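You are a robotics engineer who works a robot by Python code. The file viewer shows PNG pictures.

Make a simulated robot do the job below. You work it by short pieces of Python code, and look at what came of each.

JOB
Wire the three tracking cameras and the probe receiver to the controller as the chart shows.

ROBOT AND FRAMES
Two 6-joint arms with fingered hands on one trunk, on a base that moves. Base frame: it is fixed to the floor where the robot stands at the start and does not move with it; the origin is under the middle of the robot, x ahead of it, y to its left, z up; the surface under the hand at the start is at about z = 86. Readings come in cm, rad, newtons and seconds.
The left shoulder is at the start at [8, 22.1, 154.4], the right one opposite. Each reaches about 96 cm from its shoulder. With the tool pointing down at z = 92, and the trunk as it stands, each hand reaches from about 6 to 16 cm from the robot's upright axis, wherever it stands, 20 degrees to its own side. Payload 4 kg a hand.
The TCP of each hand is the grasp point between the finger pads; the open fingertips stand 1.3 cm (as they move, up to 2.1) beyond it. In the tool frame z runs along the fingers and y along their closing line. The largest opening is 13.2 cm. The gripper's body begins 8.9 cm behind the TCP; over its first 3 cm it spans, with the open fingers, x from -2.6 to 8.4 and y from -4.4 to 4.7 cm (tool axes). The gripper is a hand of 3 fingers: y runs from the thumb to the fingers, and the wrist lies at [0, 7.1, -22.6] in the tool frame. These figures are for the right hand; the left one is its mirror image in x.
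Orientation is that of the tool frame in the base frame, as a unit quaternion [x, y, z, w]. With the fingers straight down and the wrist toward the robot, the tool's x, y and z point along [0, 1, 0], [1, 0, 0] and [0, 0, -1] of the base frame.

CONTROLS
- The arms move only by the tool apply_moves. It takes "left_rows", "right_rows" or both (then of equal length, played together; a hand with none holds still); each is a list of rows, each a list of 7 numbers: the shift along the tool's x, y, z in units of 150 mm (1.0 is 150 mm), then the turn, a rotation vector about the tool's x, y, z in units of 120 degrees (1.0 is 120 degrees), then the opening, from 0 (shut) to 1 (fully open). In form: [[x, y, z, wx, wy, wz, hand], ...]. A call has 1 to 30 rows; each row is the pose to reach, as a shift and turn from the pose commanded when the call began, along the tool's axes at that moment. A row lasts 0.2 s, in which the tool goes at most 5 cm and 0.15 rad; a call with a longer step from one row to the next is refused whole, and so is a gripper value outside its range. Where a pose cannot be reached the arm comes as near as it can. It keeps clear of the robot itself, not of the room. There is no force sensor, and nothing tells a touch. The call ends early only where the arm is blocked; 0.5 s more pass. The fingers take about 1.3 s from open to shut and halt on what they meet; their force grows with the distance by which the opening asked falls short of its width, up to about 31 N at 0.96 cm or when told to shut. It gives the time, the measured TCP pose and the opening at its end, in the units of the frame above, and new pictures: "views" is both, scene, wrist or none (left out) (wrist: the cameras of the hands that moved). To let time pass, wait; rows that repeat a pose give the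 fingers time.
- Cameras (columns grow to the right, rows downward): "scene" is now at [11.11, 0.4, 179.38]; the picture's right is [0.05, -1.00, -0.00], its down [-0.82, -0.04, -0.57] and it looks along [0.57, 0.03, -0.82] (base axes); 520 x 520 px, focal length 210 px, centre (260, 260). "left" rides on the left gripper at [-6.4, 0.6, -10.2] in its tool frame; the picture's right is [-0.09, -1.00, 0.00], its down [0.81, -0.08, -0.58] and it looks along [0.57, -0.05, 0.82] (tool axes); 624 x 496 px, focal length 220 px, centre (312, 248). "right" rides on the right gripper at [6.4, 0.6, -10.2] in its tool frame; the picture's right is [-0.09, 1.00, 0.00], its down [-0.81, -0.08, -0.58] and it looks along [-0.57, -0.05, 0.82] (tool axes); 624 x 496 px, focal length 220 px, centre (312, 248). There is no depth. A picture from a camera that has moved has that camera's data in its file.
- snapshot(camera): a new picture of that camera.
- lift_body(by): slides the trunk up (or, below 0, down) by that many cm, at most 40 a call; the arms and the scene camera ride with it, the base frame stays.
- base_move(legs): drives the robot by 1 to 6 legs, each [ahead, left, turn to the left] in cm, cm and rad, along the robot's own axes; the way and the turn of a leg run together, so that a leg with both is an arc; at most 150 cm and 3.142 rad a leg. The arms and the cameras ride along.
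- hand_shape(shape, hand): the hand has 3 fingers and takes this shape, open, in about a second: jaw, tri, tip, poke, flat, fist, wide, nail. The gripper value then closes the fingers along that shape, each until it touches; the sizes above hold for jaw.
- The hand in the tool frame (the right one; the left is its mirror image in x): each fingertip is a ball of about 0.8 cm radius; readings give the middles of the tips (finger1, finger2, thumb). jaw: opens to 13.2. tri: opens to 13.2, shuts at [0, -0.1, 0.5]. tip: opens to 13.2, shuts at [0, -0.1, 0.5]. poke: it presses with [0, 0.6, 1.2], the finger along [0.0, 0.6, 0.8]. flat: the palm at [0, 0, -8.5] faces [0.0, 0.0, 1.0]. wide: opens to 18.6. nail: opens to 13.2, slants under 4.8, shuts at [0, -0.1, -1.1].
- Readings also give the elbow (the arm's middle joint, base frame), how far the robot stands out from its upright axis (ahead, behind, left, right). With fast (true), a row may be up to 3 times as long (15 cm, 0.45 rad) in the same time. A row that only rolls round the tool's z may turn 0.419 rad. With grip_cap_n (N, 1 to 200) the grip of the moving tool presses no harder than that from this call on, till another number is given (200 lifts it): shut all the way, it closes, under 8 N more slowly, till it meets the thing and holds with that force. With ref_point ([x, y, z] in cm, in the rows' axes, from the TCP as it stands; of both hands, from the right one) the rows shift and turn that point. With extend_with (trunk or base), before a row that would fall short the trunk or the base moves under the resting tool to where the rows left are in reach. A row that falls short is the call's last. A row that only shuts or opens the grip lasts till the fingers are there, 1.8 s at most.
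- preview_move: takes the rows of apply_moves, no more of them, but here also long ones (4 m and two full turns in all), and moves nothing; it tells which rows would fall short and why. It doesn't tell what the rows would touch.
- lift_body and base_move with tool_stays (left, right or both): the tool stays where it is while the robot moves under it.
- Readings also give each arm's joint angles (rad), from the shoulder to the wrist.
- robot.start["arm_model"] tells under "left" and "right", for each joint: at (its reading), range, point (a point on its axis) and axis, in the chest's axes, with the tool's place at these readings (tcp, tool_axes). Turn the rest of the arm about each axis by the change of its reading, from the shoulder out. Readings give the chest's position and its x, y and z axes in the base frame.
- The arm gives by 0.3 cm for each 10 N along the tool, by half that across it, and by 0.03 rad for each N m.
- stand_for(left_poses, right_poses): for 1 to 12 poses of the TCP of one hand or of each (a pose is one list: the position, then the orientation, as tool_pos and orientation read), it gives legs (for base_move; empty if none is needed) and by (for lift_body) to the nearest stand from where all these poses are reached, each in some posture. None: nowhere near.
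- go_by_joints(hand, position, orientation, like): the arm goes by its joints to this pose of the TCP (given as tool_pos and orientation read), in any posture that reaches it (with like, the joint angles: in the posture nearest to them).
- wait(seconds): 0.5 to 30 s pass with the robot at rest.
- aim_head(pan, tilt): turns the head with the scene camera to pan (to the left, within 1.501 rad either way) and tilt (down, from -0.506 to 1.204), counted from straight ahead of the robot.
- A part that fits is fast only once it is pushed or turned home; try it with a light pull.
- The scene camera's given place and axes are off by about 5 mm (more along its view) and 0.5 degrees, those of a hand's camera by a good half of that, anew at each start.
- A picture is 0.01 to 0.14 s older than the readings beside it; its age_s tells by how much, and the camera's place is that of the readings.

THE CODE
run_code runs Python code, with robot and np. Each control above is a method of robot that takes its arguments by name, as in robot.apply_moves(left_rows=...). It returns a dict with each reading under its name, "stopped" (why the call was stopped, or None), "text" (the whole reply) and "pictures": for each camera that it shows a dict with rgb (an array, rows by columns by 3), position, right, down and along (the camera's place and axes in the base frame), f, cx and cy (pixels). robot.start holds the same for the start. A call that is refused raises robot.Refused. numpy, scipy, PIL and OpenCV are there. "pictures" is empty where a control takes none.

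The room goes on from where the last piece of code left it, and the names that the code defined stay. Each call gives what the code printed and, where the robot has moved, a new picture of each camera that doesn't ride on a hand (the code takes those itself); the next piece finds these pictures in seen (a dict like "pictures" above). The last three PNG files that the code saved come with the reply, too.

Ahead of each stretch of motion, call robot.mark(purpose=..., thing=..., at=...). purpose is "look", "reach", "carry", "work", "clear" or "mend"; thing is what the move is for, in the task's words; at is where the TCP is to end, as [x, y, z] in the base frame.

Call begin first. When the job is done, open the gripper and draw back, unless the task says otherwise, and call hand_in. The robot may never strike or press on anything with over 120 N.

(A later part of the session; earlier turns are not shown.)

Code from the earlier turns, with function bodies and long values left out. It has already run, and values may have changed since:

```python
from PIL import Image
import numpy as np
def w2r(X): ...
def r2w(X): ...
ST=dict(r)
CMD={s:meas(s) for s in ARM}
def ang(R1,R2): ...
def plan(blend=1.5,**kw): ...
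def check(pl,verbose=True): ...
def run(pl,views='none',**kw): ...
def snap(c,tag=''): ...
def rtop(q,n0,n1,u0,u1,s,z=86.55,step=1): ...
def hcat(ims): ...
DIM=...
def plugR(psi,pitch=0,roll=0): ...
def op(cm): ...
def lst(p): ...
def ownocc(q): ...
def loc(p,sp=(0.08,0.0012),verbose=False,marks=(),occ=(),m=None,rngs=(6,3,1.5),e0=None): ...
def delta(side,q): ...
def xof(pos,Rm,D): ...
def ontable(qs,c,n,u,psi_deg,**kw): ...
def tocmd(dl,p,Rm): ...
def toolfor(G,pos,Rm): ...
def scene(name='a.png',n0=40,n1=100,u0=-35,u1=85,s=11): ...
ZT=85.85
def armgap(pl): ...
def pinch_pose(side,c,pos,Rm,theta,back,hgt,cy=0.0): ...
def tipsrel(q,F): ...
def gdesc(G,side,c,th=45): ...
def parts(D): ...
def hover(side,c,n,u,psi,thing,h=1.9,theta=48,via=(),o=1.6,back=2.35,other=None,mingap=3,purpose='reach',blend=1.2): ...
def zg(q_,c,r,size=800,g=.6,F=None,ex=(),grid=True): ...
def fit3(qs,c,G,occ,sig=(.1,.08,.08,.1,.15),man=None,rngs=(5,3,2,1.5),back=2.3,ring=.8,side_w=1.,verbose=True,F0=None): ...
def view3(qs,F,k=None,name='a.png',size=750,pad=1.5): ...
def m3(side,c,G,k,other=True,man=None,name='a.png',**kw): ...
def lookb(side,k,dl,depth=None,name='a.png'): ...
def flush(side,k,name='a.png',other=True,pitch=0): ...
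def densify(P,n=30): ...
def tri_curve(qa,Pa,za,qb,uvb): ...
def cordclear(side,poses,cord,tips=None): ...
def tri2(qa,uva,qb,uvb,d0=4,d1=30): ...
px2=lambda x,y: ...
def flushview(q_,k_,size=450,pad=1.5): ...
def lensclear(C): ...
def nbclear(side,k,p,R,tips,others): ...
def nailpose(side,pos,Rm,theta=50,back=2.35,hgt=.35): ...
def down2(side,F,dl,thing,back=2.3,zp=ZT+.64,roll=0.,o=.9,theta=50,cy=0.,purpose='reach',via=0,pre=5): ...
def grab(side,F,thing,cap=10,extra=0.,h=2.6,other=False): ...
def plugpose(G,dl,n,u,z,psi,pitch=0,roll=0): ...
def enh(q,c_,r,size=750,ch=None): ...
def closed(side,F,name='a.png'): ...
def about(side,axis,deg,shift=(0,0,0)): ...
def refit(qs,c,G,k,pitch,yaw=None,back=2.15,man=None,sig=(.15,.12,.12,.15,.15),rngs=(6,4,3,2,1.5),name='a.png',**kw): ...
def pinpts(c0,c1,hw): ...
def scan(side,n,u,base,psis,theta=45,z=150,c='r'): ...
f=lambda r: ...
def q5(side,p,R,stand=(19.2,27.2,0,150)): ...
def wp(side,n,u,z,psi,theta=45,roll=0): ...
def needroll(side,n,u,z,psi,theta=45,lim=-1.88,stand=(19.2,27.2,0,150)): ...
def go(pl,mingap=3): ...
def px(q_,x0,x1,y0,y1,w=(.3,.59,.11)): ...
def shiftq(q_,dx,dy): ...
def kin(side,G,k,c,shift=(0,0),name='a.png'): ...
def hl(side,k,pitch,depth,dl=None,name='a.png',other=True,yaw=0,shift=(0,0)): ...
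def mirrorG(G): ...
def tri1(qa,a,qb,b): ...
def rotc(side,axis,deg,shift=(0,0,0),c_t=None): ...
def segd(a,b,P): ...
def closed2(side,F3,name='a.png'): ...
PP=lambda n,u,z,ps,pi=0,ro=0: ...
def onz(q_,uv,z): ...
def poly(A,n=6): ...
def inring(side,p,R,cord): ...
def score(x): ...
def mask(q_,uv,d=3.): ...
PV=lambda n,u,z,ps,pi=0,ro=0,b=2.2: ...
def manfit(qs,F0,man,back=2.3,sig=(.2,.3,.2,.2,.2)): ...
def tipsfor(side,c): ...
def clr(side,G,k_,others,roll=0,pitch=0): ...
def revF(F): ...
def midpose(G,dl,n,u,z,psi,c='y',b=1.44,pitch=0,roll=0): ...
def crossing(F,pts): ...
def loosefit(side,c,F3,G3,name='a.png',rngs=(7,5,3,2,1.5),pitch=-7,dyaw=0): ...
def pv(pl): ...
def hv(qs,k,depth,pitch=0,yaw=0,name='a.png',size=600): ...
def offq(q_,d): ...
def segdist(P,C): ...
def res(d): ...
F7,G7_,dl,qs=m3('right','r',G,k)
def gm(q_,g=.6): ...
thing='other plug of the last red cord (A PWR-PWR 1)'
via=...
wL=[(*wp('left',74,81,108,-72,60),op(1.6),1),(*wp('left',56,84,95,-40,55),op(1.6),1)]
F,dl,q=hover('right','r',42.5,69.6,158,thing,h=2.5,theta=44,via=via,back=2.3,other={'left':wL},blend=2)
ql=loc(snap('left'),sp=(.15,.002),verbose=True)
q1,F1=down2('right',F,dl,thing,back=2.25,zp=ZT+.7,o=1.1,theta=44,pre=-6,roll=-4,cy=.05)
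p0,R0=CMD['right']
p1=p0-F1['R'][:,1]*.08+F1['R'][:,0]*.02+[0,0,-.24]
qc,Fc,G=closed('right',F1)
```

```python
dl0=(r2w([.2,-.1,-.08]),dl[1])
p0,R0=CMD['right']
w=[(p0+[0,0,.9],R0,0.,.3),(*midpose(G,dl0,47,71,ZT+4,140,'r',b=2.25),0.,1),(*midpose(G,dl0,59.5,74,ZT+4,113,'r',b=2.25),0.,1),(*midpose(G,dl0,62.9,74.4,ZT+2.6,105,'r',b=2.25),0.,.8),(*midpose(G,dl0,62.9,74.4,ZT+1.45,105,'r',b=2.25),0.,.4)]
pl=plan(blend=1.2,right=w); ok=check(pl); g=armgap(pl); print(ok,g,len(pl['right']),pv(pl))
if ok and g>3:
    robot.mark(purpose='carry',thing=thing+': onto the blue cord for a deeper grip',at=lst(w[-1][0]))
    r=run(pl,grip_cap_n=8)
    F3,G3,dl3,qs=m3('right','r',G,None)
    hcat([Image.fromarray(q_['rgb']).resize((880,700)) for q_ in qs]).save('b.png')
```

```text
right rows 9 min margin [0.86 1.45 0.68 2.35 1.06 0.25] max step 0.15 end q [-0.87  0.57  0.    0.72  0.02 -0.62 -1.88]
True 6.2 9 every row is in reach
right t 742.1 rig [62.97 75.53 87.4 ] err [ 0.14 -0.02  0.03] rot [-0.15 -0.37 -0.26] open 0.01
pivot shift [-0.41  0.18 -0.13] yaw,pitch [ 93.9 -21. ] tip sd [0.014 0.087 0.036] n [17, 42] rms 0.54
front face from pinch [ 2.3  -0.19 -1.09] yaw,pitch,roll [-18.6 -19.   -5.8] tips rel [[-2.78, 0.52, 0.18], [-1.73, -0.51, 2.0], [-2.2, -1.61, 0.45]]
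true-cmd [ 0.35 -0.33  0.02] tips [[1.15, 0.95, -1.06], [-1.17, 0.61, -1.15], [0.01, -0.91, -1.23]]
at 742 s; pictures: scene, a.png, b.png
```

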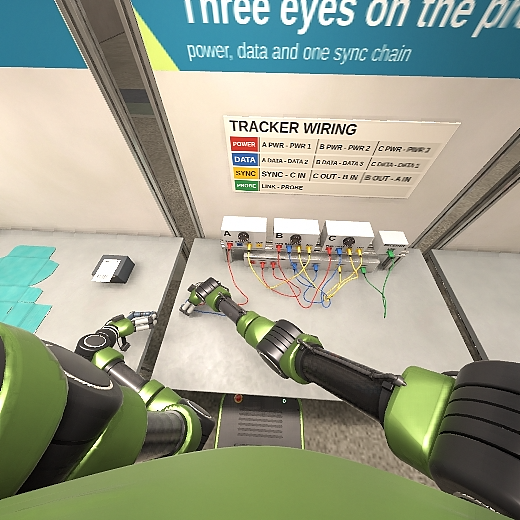

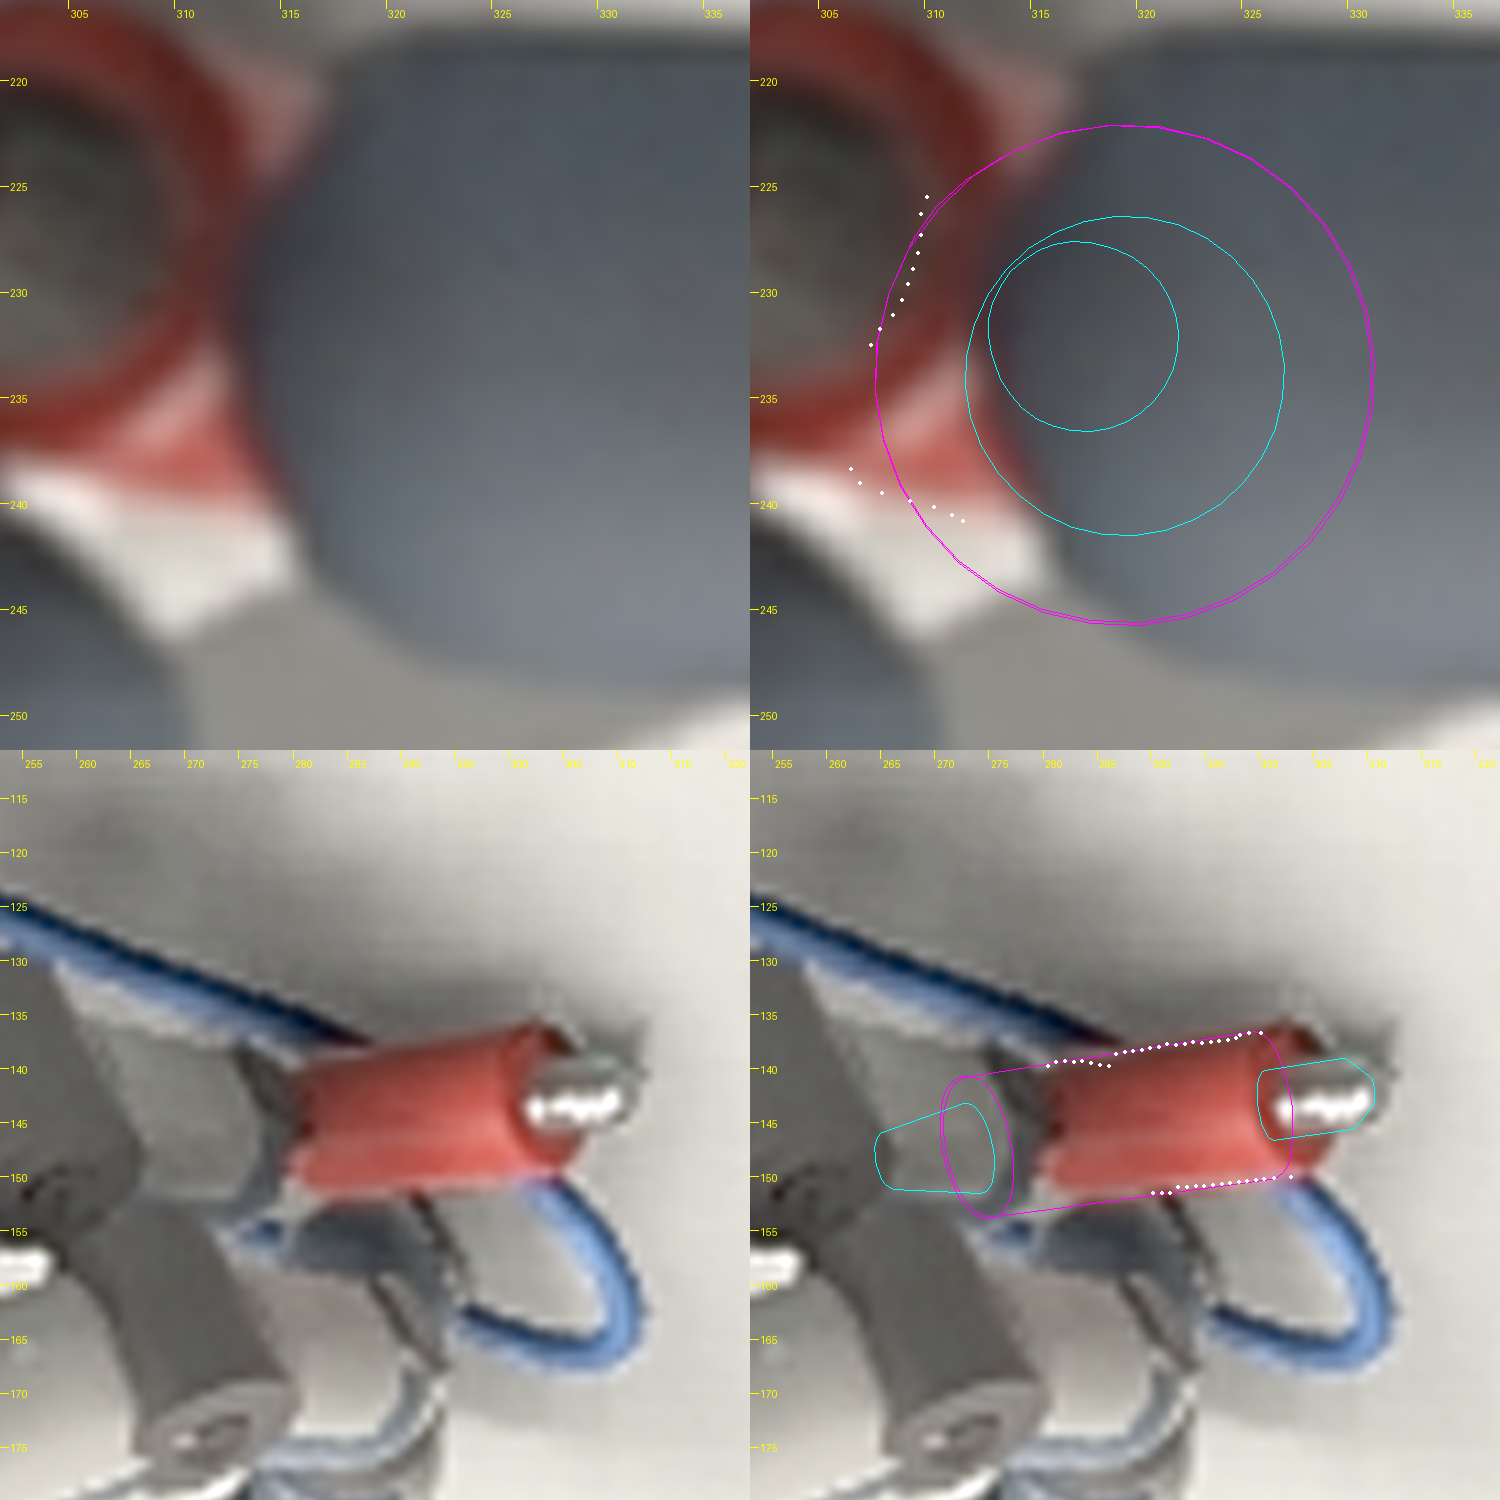

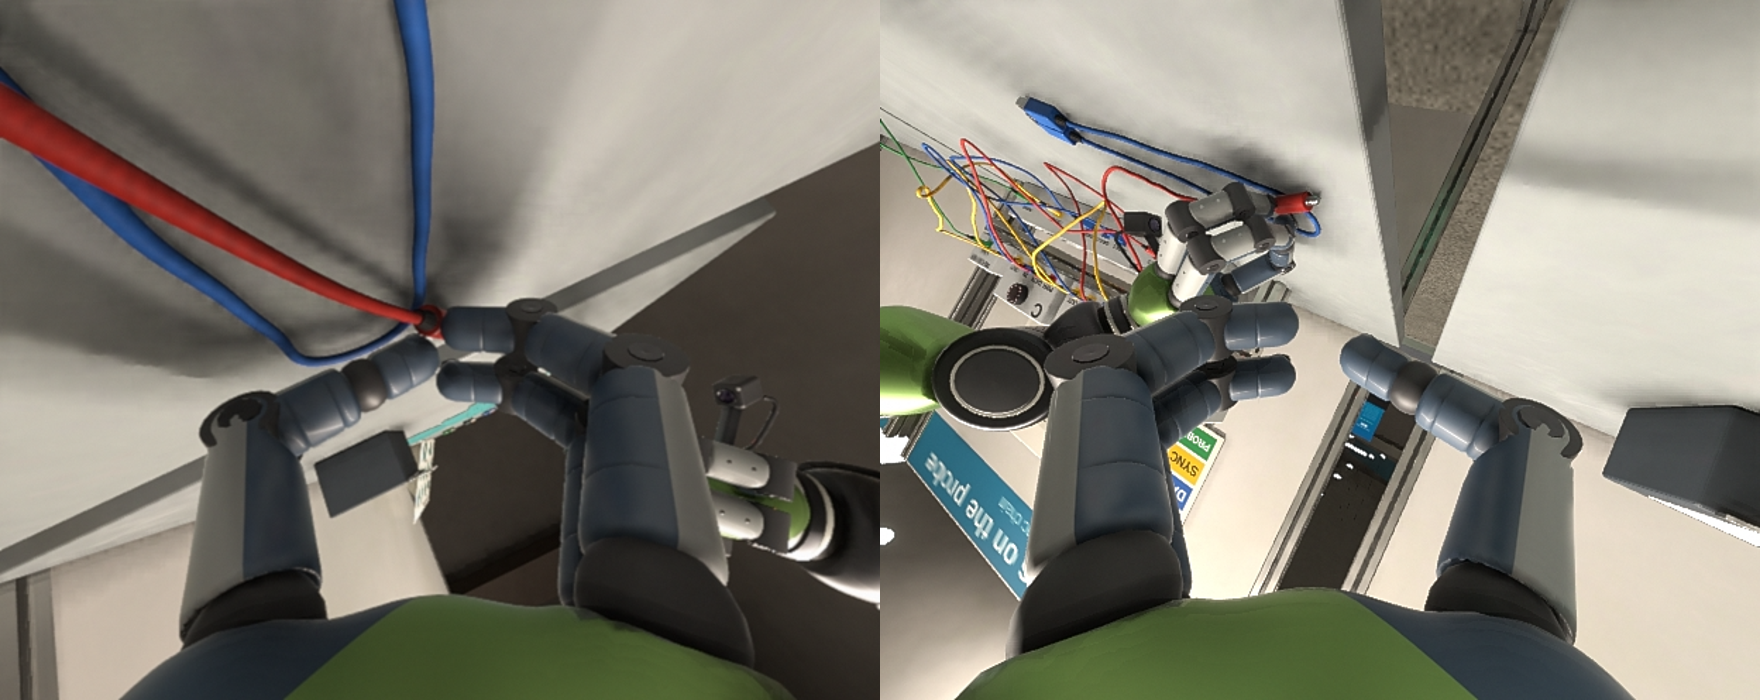

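```python
qr,ql=qs
Rm=plugR(np.radians(115),np.radians(-12)); F0=dict(pos=r2w([62.9,74.9,ZT+1.0])+Rm[:,0]*2.3,R=Rm,D=DIM['r'],c='r'); F0['x']=xof(F0['pos'],Rm,DIM['r'])
hcat([zg(qr,np.array([306,228]),22,750,F=F0),zg(ql,np.array([292,144]),26,750,F=F0)]).save('b.png')
oc=ownocc(qr)
F4=fit3([qr,ql],'r',G,[oc,oc+ownocc(ql)],F0=F0,back=2.3,sig=(.3,.3,.2,.25,.2),rngs=(8,5,3,2,1.5))
print(tipsrel(qr,F4).round(2).tolist(),w2r(F4['pos']-F4['R'][:,0]*2.3).round(2),w2r(F4['pos']).round(2)); view3([qr,ql],F4,pad=2)
```

```text
pivot shift [ 0.19 -0.33 -0.2 ] yaw,pitch [107.2  -5. ] tip sd [0.014 0.09  0.05 ] n [83, 66] rms 0.39
[[-2.77, 1.09, 0.92], [-1.54, -0.29, 2.36], [-2.65, -1.13, 0.98]] [63.09 74.57 86.65] [62.41 76.76 86.45]
at 742 s; pictures: b.png, a.png
```

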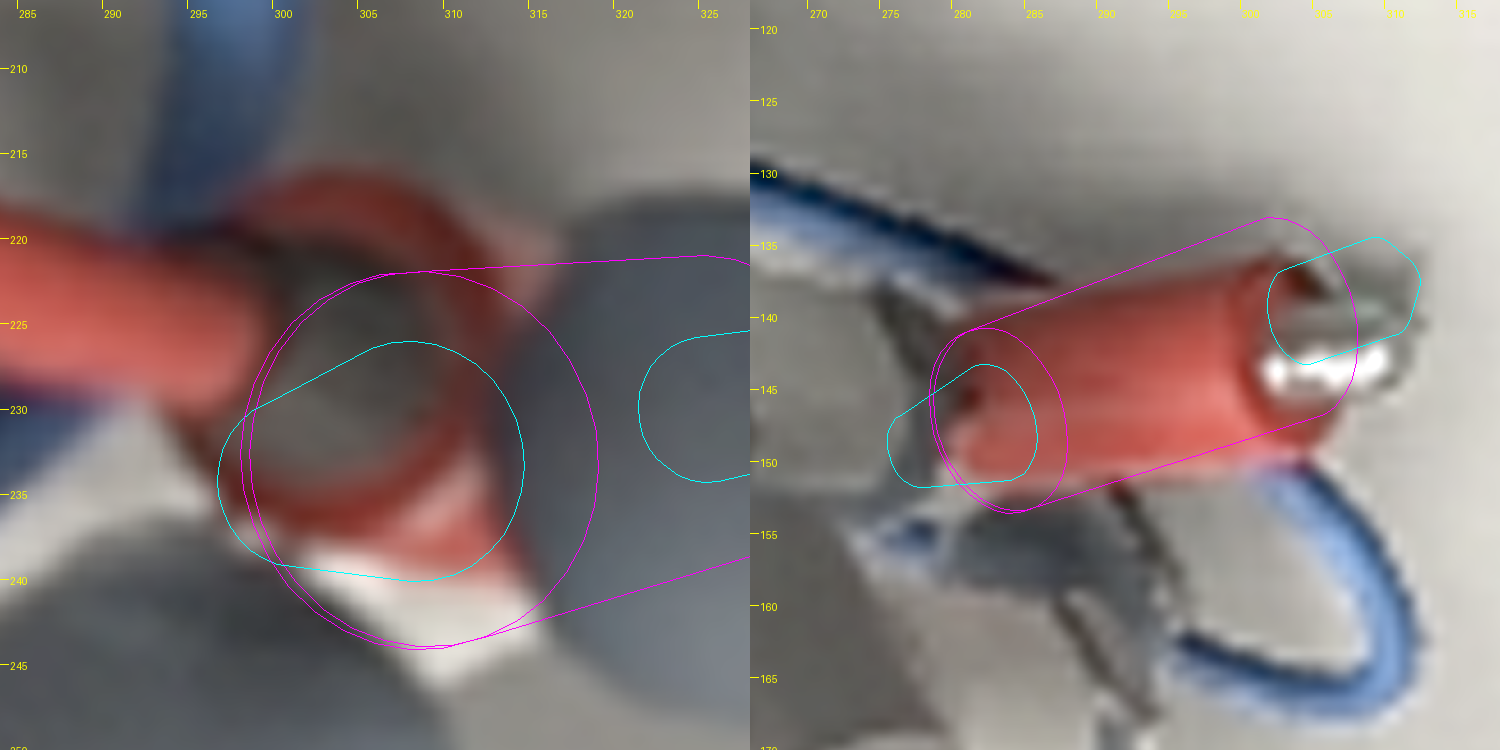

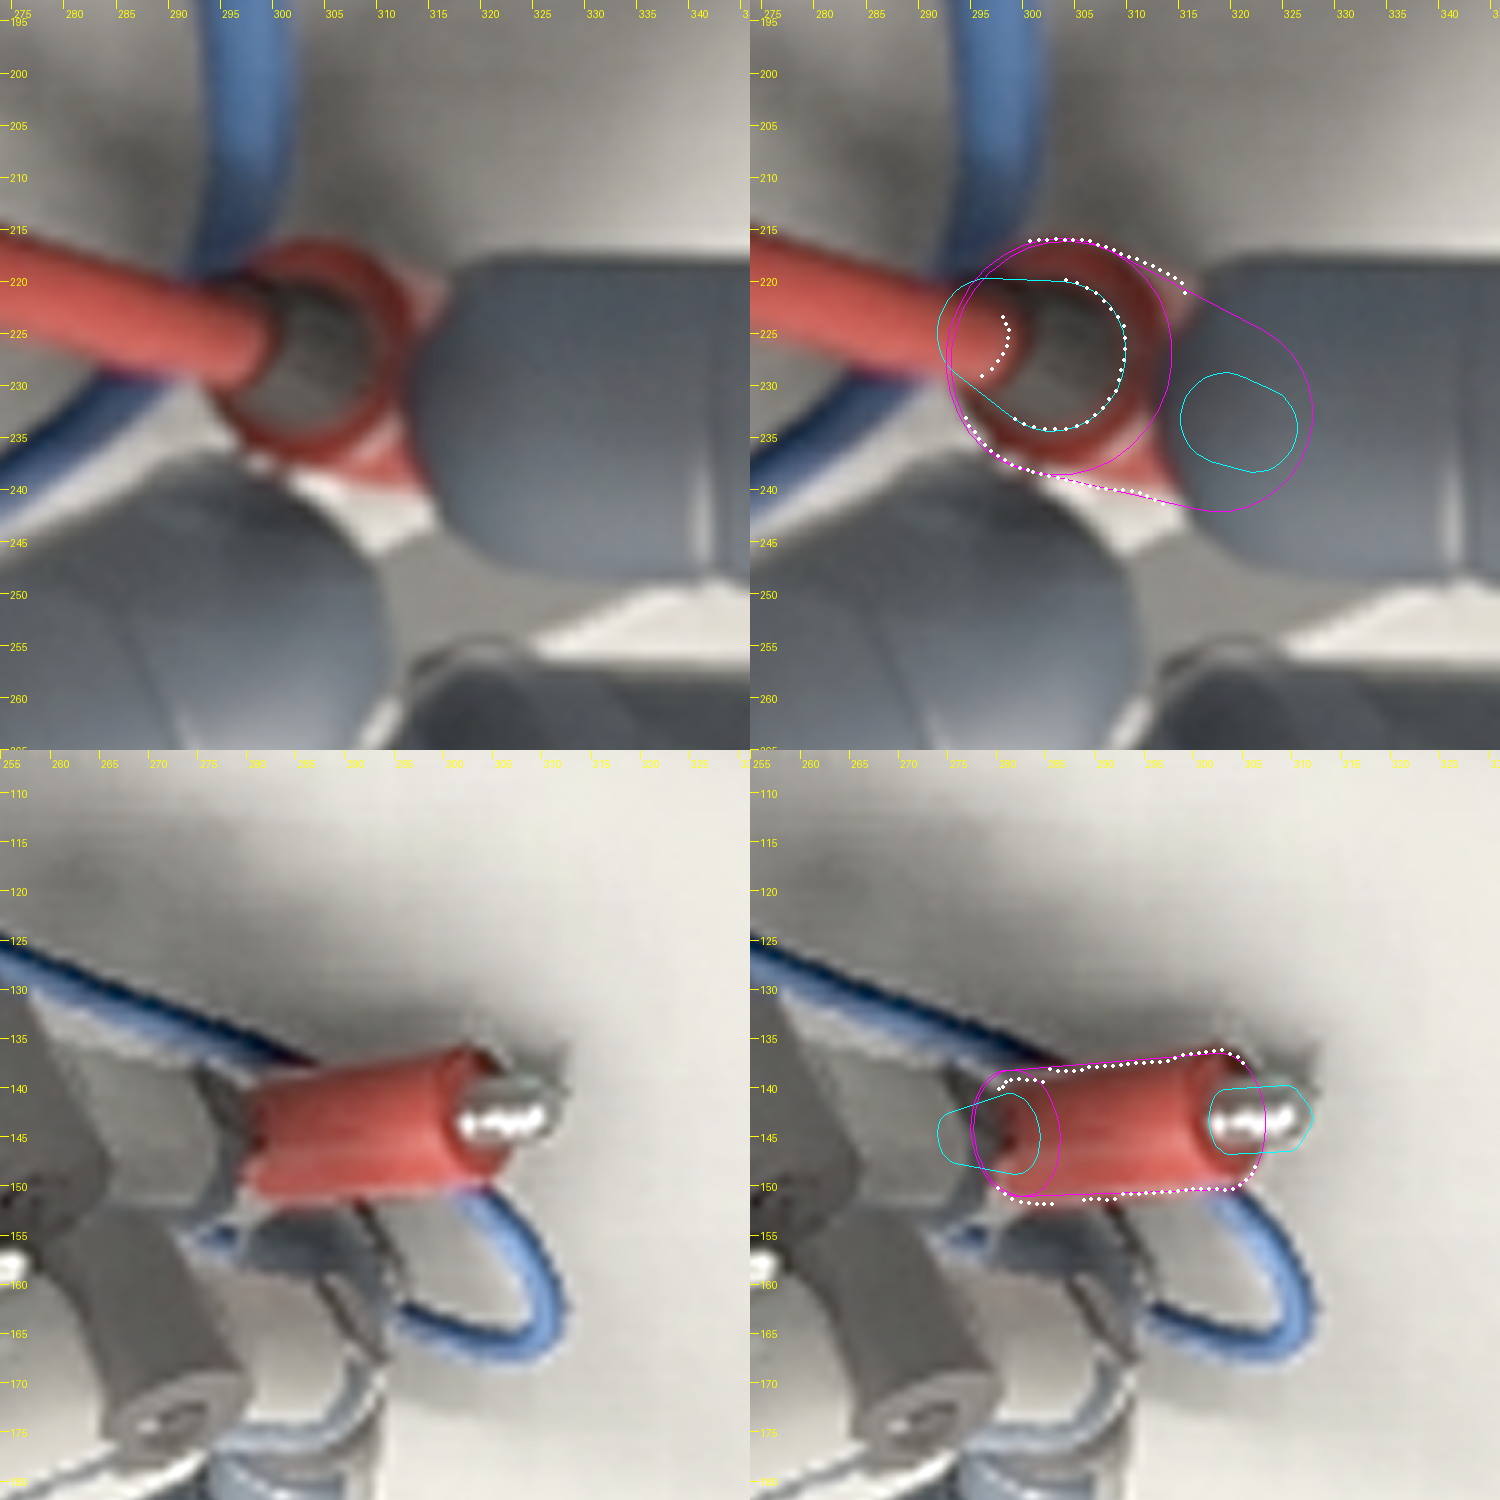

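```python
Gid=(G7_[0]+G7_[1][:,0]*.25,G7_[1])
print(gdesc(Gid,'right','r'))
Rm=plugR(F4['x'][3]-np.radians(1),np.radians(-5)); piv=F4['pos']-F4['R'][:,0]*2.3
pe,Re=tocmd(dl3,*toolfor(Gid,piv+Rm[:,0]*2.3+[0,0,.08],Rm)); p0,R0=CMD['right']
print(w2r(pe-p0).round(2),np.degrees(ang(R0,Re)))
robot.mark(purpose='mend',thing=thing+': take it anew, deeper',at=lst(pe))
pm=pe.copy(); pm[2]=p0[2]-.1
run({'right':[(p0+[0,0,.05],R0,op(.7)),(pm,Re,op(1.15)),(pm,Re,op(1.15)),(pe+[0,0,.3],Re,op(1.15)),(pe,Re,op(1.15))]})
F5,q,q2=loosefit('right','r',F4,G,pitch=-7)
```

```text
('front face from pinch', array([ 2.29, -0.22, -0.15]), 'yaw,pitch,roll', array([-8.2, -2.7, -3.9]))
[-0.09  0.33 -0.84] 3.0685458608866423
right t 744.5 rig [62.98 75.92 86.67] err [0.24 0.03 0.14] rot [ 0.19 -0.39 -0.29] open 1.13
pivot shift [-0.13  0.26 -0.22] yaw,pitch [97.  0.] tip sd [0.004 0.025 0.012] n [116, 55] rms 0.24
[[-2.69, 1.2, 0.66], [-0.76, 0.45, 2.06], [-2.03, -1.76, 0.53]] [[1.29, 1.4, -1.12], [-1.21, 1.39, -1.04], [-0.02, -1.28, -1.33]] [62.96 74.83 86.42] true-cmd [ 0.46 -0.04  0.19] front face from pinch [ 2.29 -0.38 -0.42] yaw,pitch,roll [-17.3   2.7  -3.5]
at 745 s; pictures: scene, a.png
```

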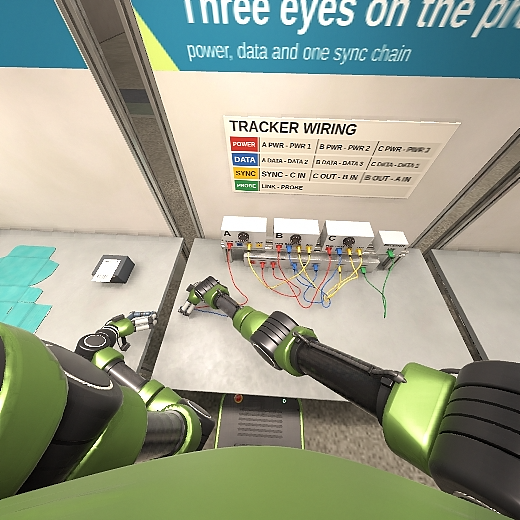

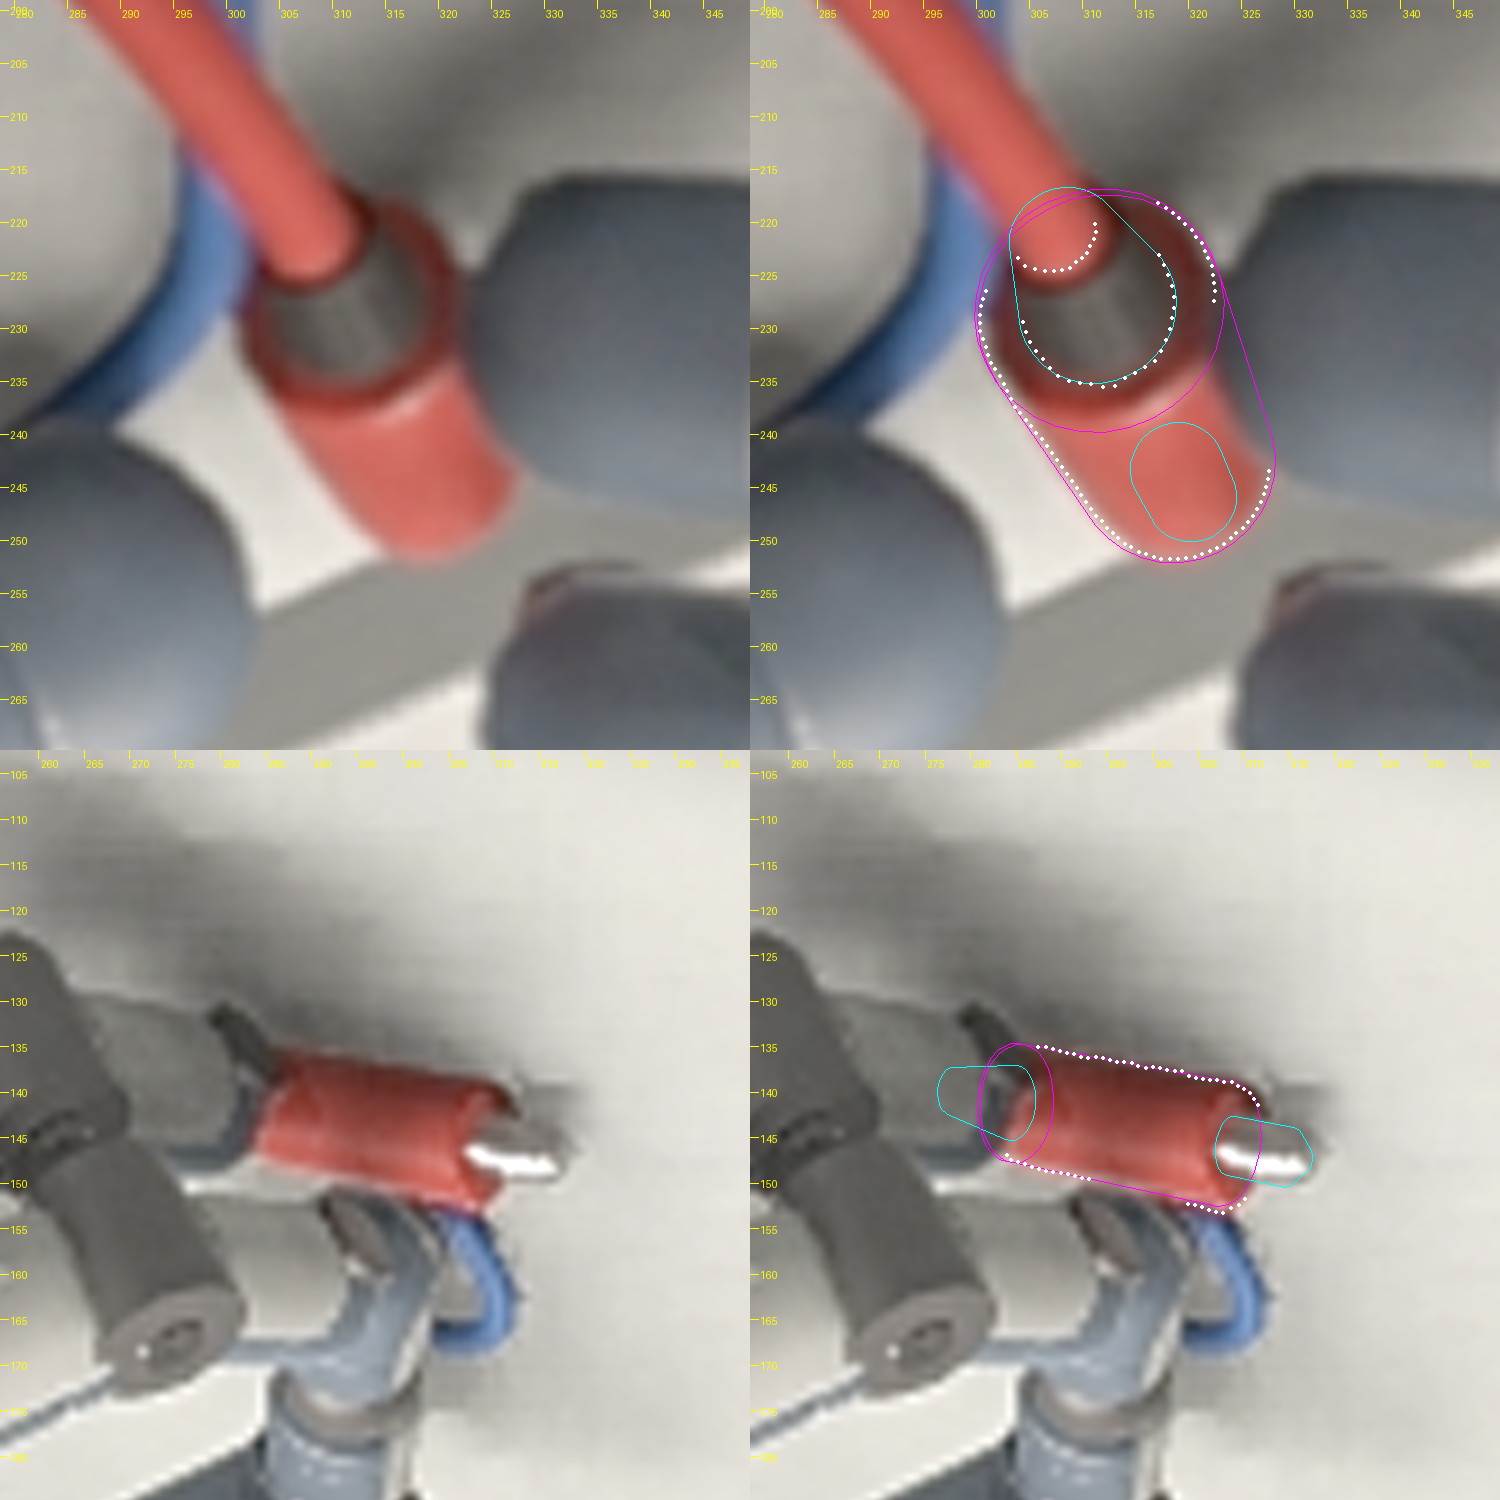

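```python
hcat([Image.fromarray(q_['rgb']).resize((880,700)) for q_ in (q,q2)]).save('b.png')
hcat([rtop(q,58,72,64,80,50,z=ZT+.23,step=1),rtop(q2,58,72,64,80,50,z=ZT+.23,step=1)]).save('a.png')
qsn=scene('c.png',50,92,35,85,18)
```

```text
at 745 s; pictures: b.png, a.png, c.png
```

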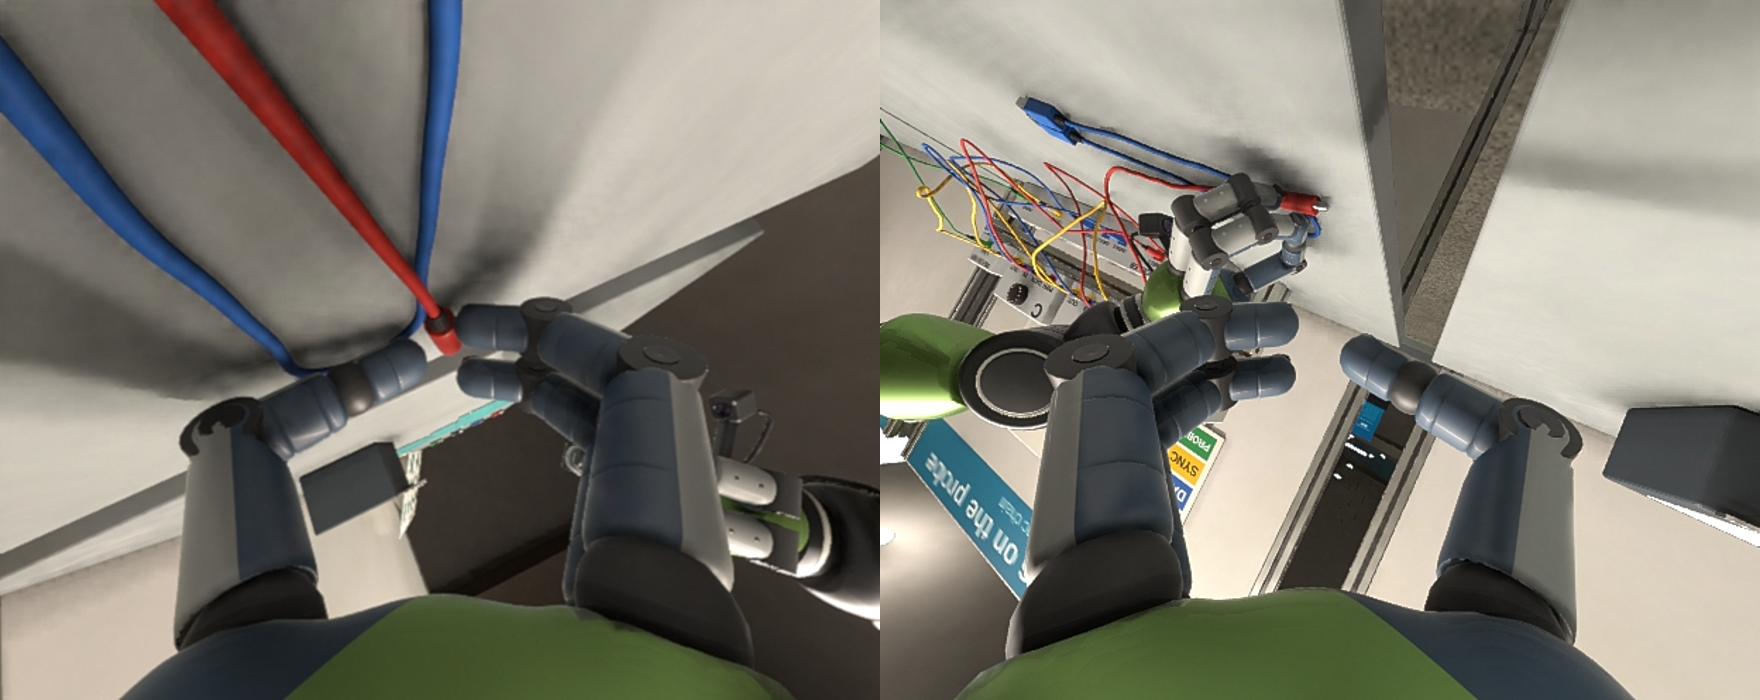

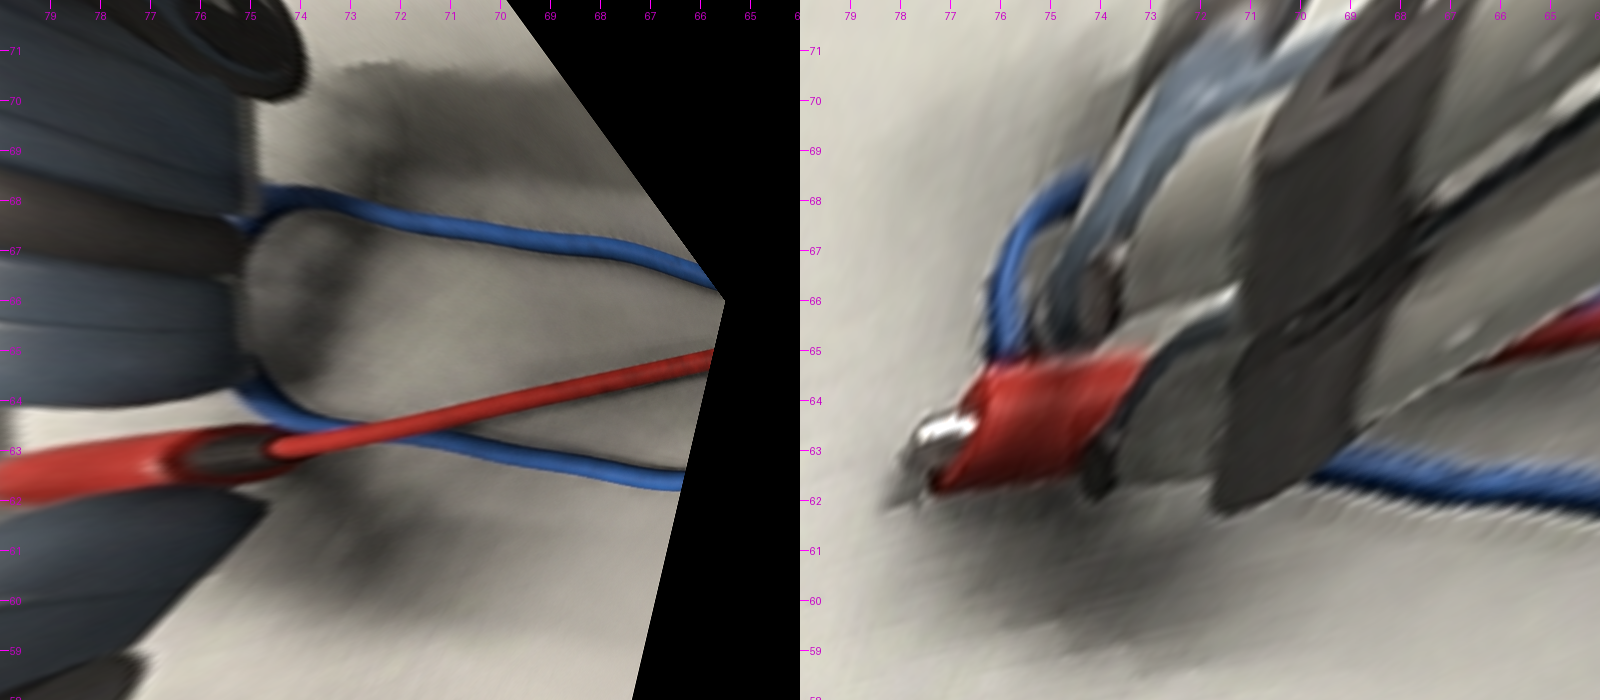

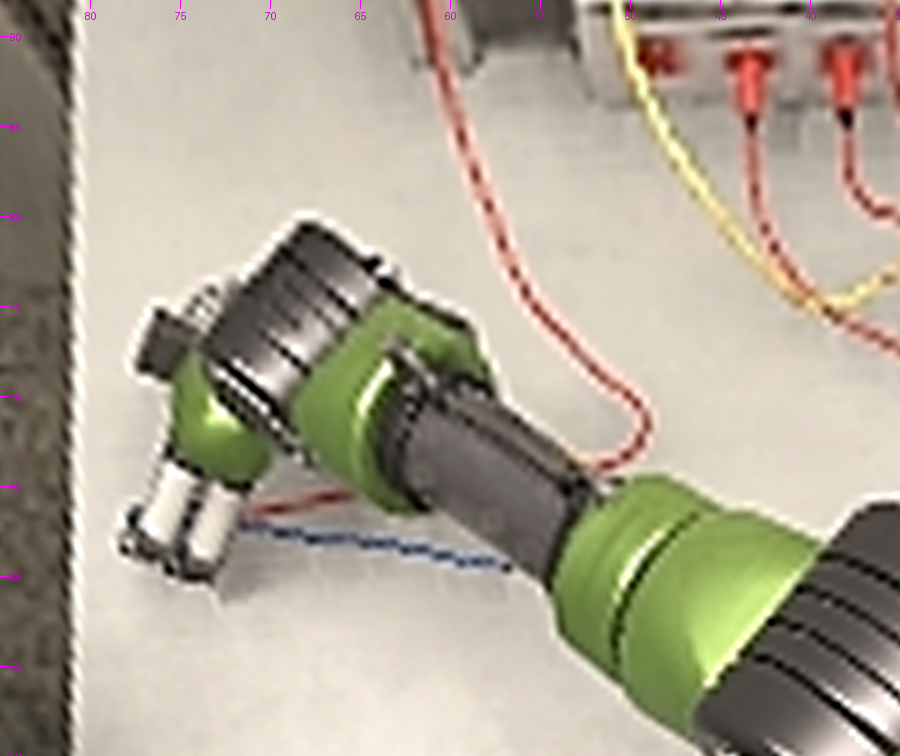

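```python
dlu=(r2w([.38,-.15,.03]),dl3[1]); p0,R0=CMD['right']
pin=F5['pos']-F5['R'][:,0]*1.05; pin[2]=ZT+.7
gp,gR=tocmd(dlu,*pinch_pose('right','r',pin,plugR(F5['x'][3]+np.radians(6),0,np.radians(4)),44,0,0,.05))
robot.mark(purpose='mend',thing=thing+': take it anew',at=lst(gp))
pl=plan(blend=.5,right=[(p0+[0,0,.85],R0,op(1.2),.2),(gp+[0,0,.95],gR,op(1.2),.3),(gp,gR,op(1.1),.15)])
print(check(pl),len(pl['right']),w2r(gp-p0).round(2)); run(pl)
q=loc(snap('right'),sp=(.15,.002)); q2=loc(snap('left'),sp=(.15,.002),occ=ownocc(q))
F1=ontable([q],'r',*F5['x'][:2],np.degrees(F5['x'][3]))
print('tips',ST['right_fingertips'],'rel plug',tipsrel(q,F1).round(2).tolist(),'true-cmd',w2r(delta('right',q)[0]).round(2)); view3([q,q2],F1,pad=2.2)
```

```text
right rows 8 min margin [0.94 1.55 0.6  2.66 1.37 1.03] max step 0.08 end q [-0.93  0.6   0.    0.64 -0.2  -0.59 -1.54]
True 8 [-0.18  1.28 -0.23]
right t 746.8 rig [62.76 77.17 86.64] err [0.19 0.01 0.34] rot [-0.26 -0.37 -0.2 ] open 1.14
r mid [62.78 75.71 86.43] ypr [98.5 -0.2 -0. ] sd [0.01 0.04 0.01] [0.2 0.2 0.1] n [110] rms 0.2 bias [-0.1  -0.36] bw 0.76
tips [[1.29, 1.4, -1.12], [-1.21, 1.39, -1.04], [-0.02, -1.28, -1.33]] rel plug [[-1.16, 1.49, 0.43], [0.54, 0.34, 1.86], [-1.16, -1.54, 0.3]] true-cmd [ 0.35 -0.13  0.2 ]
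at 747 s; pictures: scene, a.png
```

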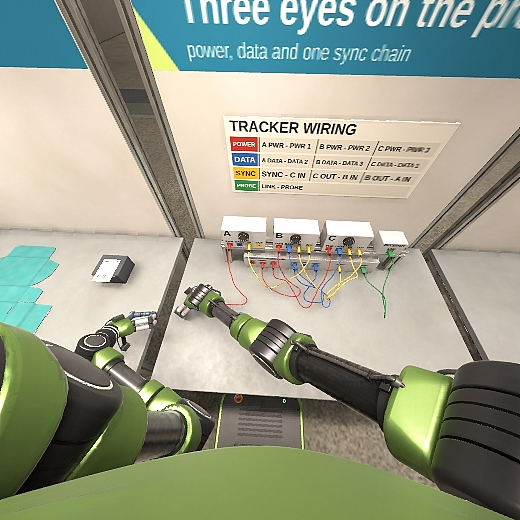

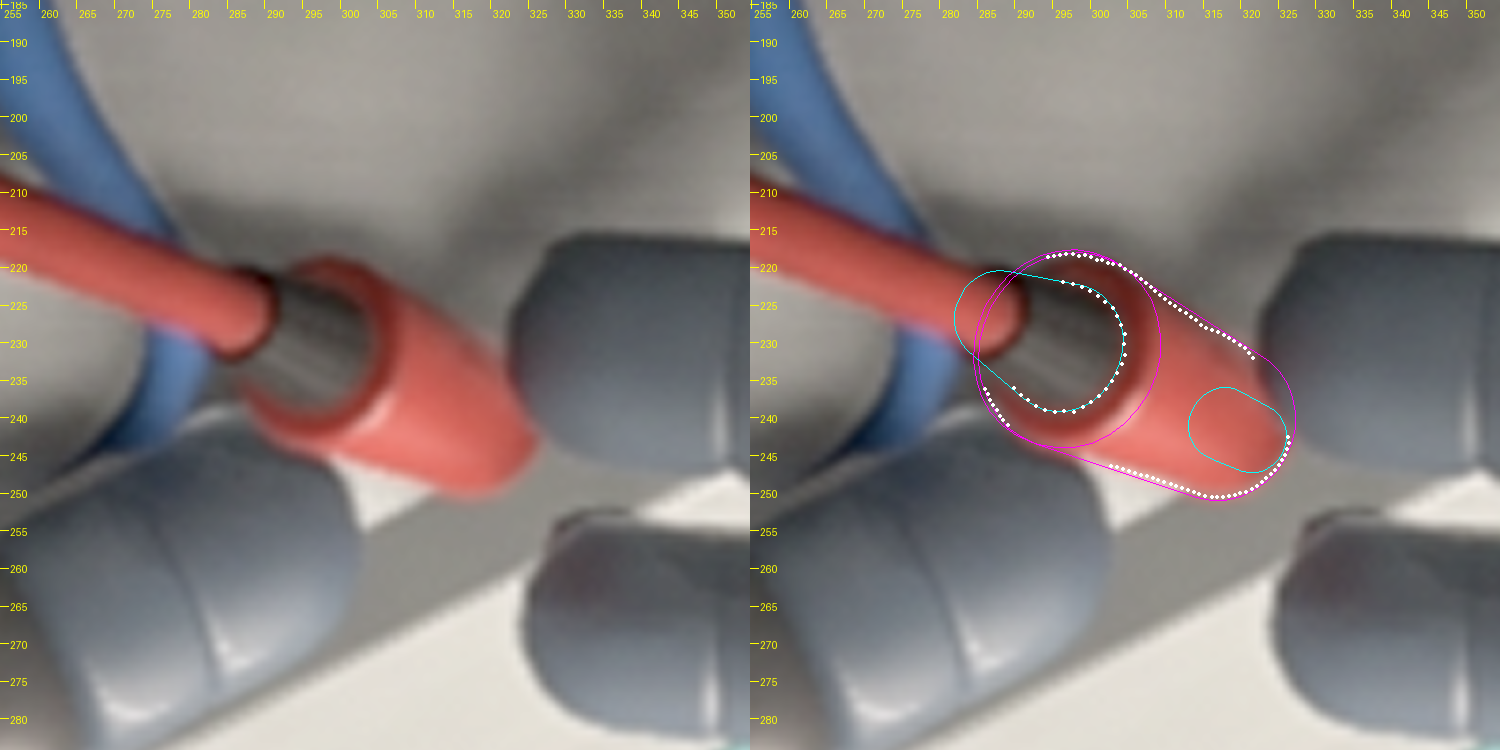

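```python
p0,R0=CMD['right']; p1=p0-F1['R'][:,0]*.1+[0,0,-.15]
run({'right':[(p1,R0,op(1.1)),(p1,R0,0.)]},grip_cap_n=5)
qc,Fc,G=closed('right',F1)
q2=loc(snap('left'),sp=(.15,.002),occ=ownocc(qc))
hcat([rtop(qc,58,72,66,82,50,z=ZT+.23,step=1),rtop(q2,58,72,66,82,50,z=ZT+.23,step=1)]).save('b.png')
```

```text
right t 748.1 rig [62.89 77.17 86.45] err [0.31 0.11 0.3 ] rot [-0.24 -0.62 -0.02] open 0.19
r mid [62.77 75.59 86.34] ypr [96.9 -1.5  0. ] sd [0.01 0.06 0.02] [0.3 0.3 0.1] n [81] rms 0.29 bias [-0.1 -0.2] bw 0.72
closed [[1.21, 1.17, -1.09], [-1.21, 0.2, -1.05], [0.04, -1.04, -1.3]] [[-1.03, 1.16, 0.25], [0.34, -0.77, 1.34], [-0.92, -1.38, 0.21]] [ 0.94  0.08 -0.17] yaw,pitch,roll [-6.3  0.  -3.9] true-cmd [0.41 0.03 0.13]
at 748 s; pictures: scene, a.png, b.png
```

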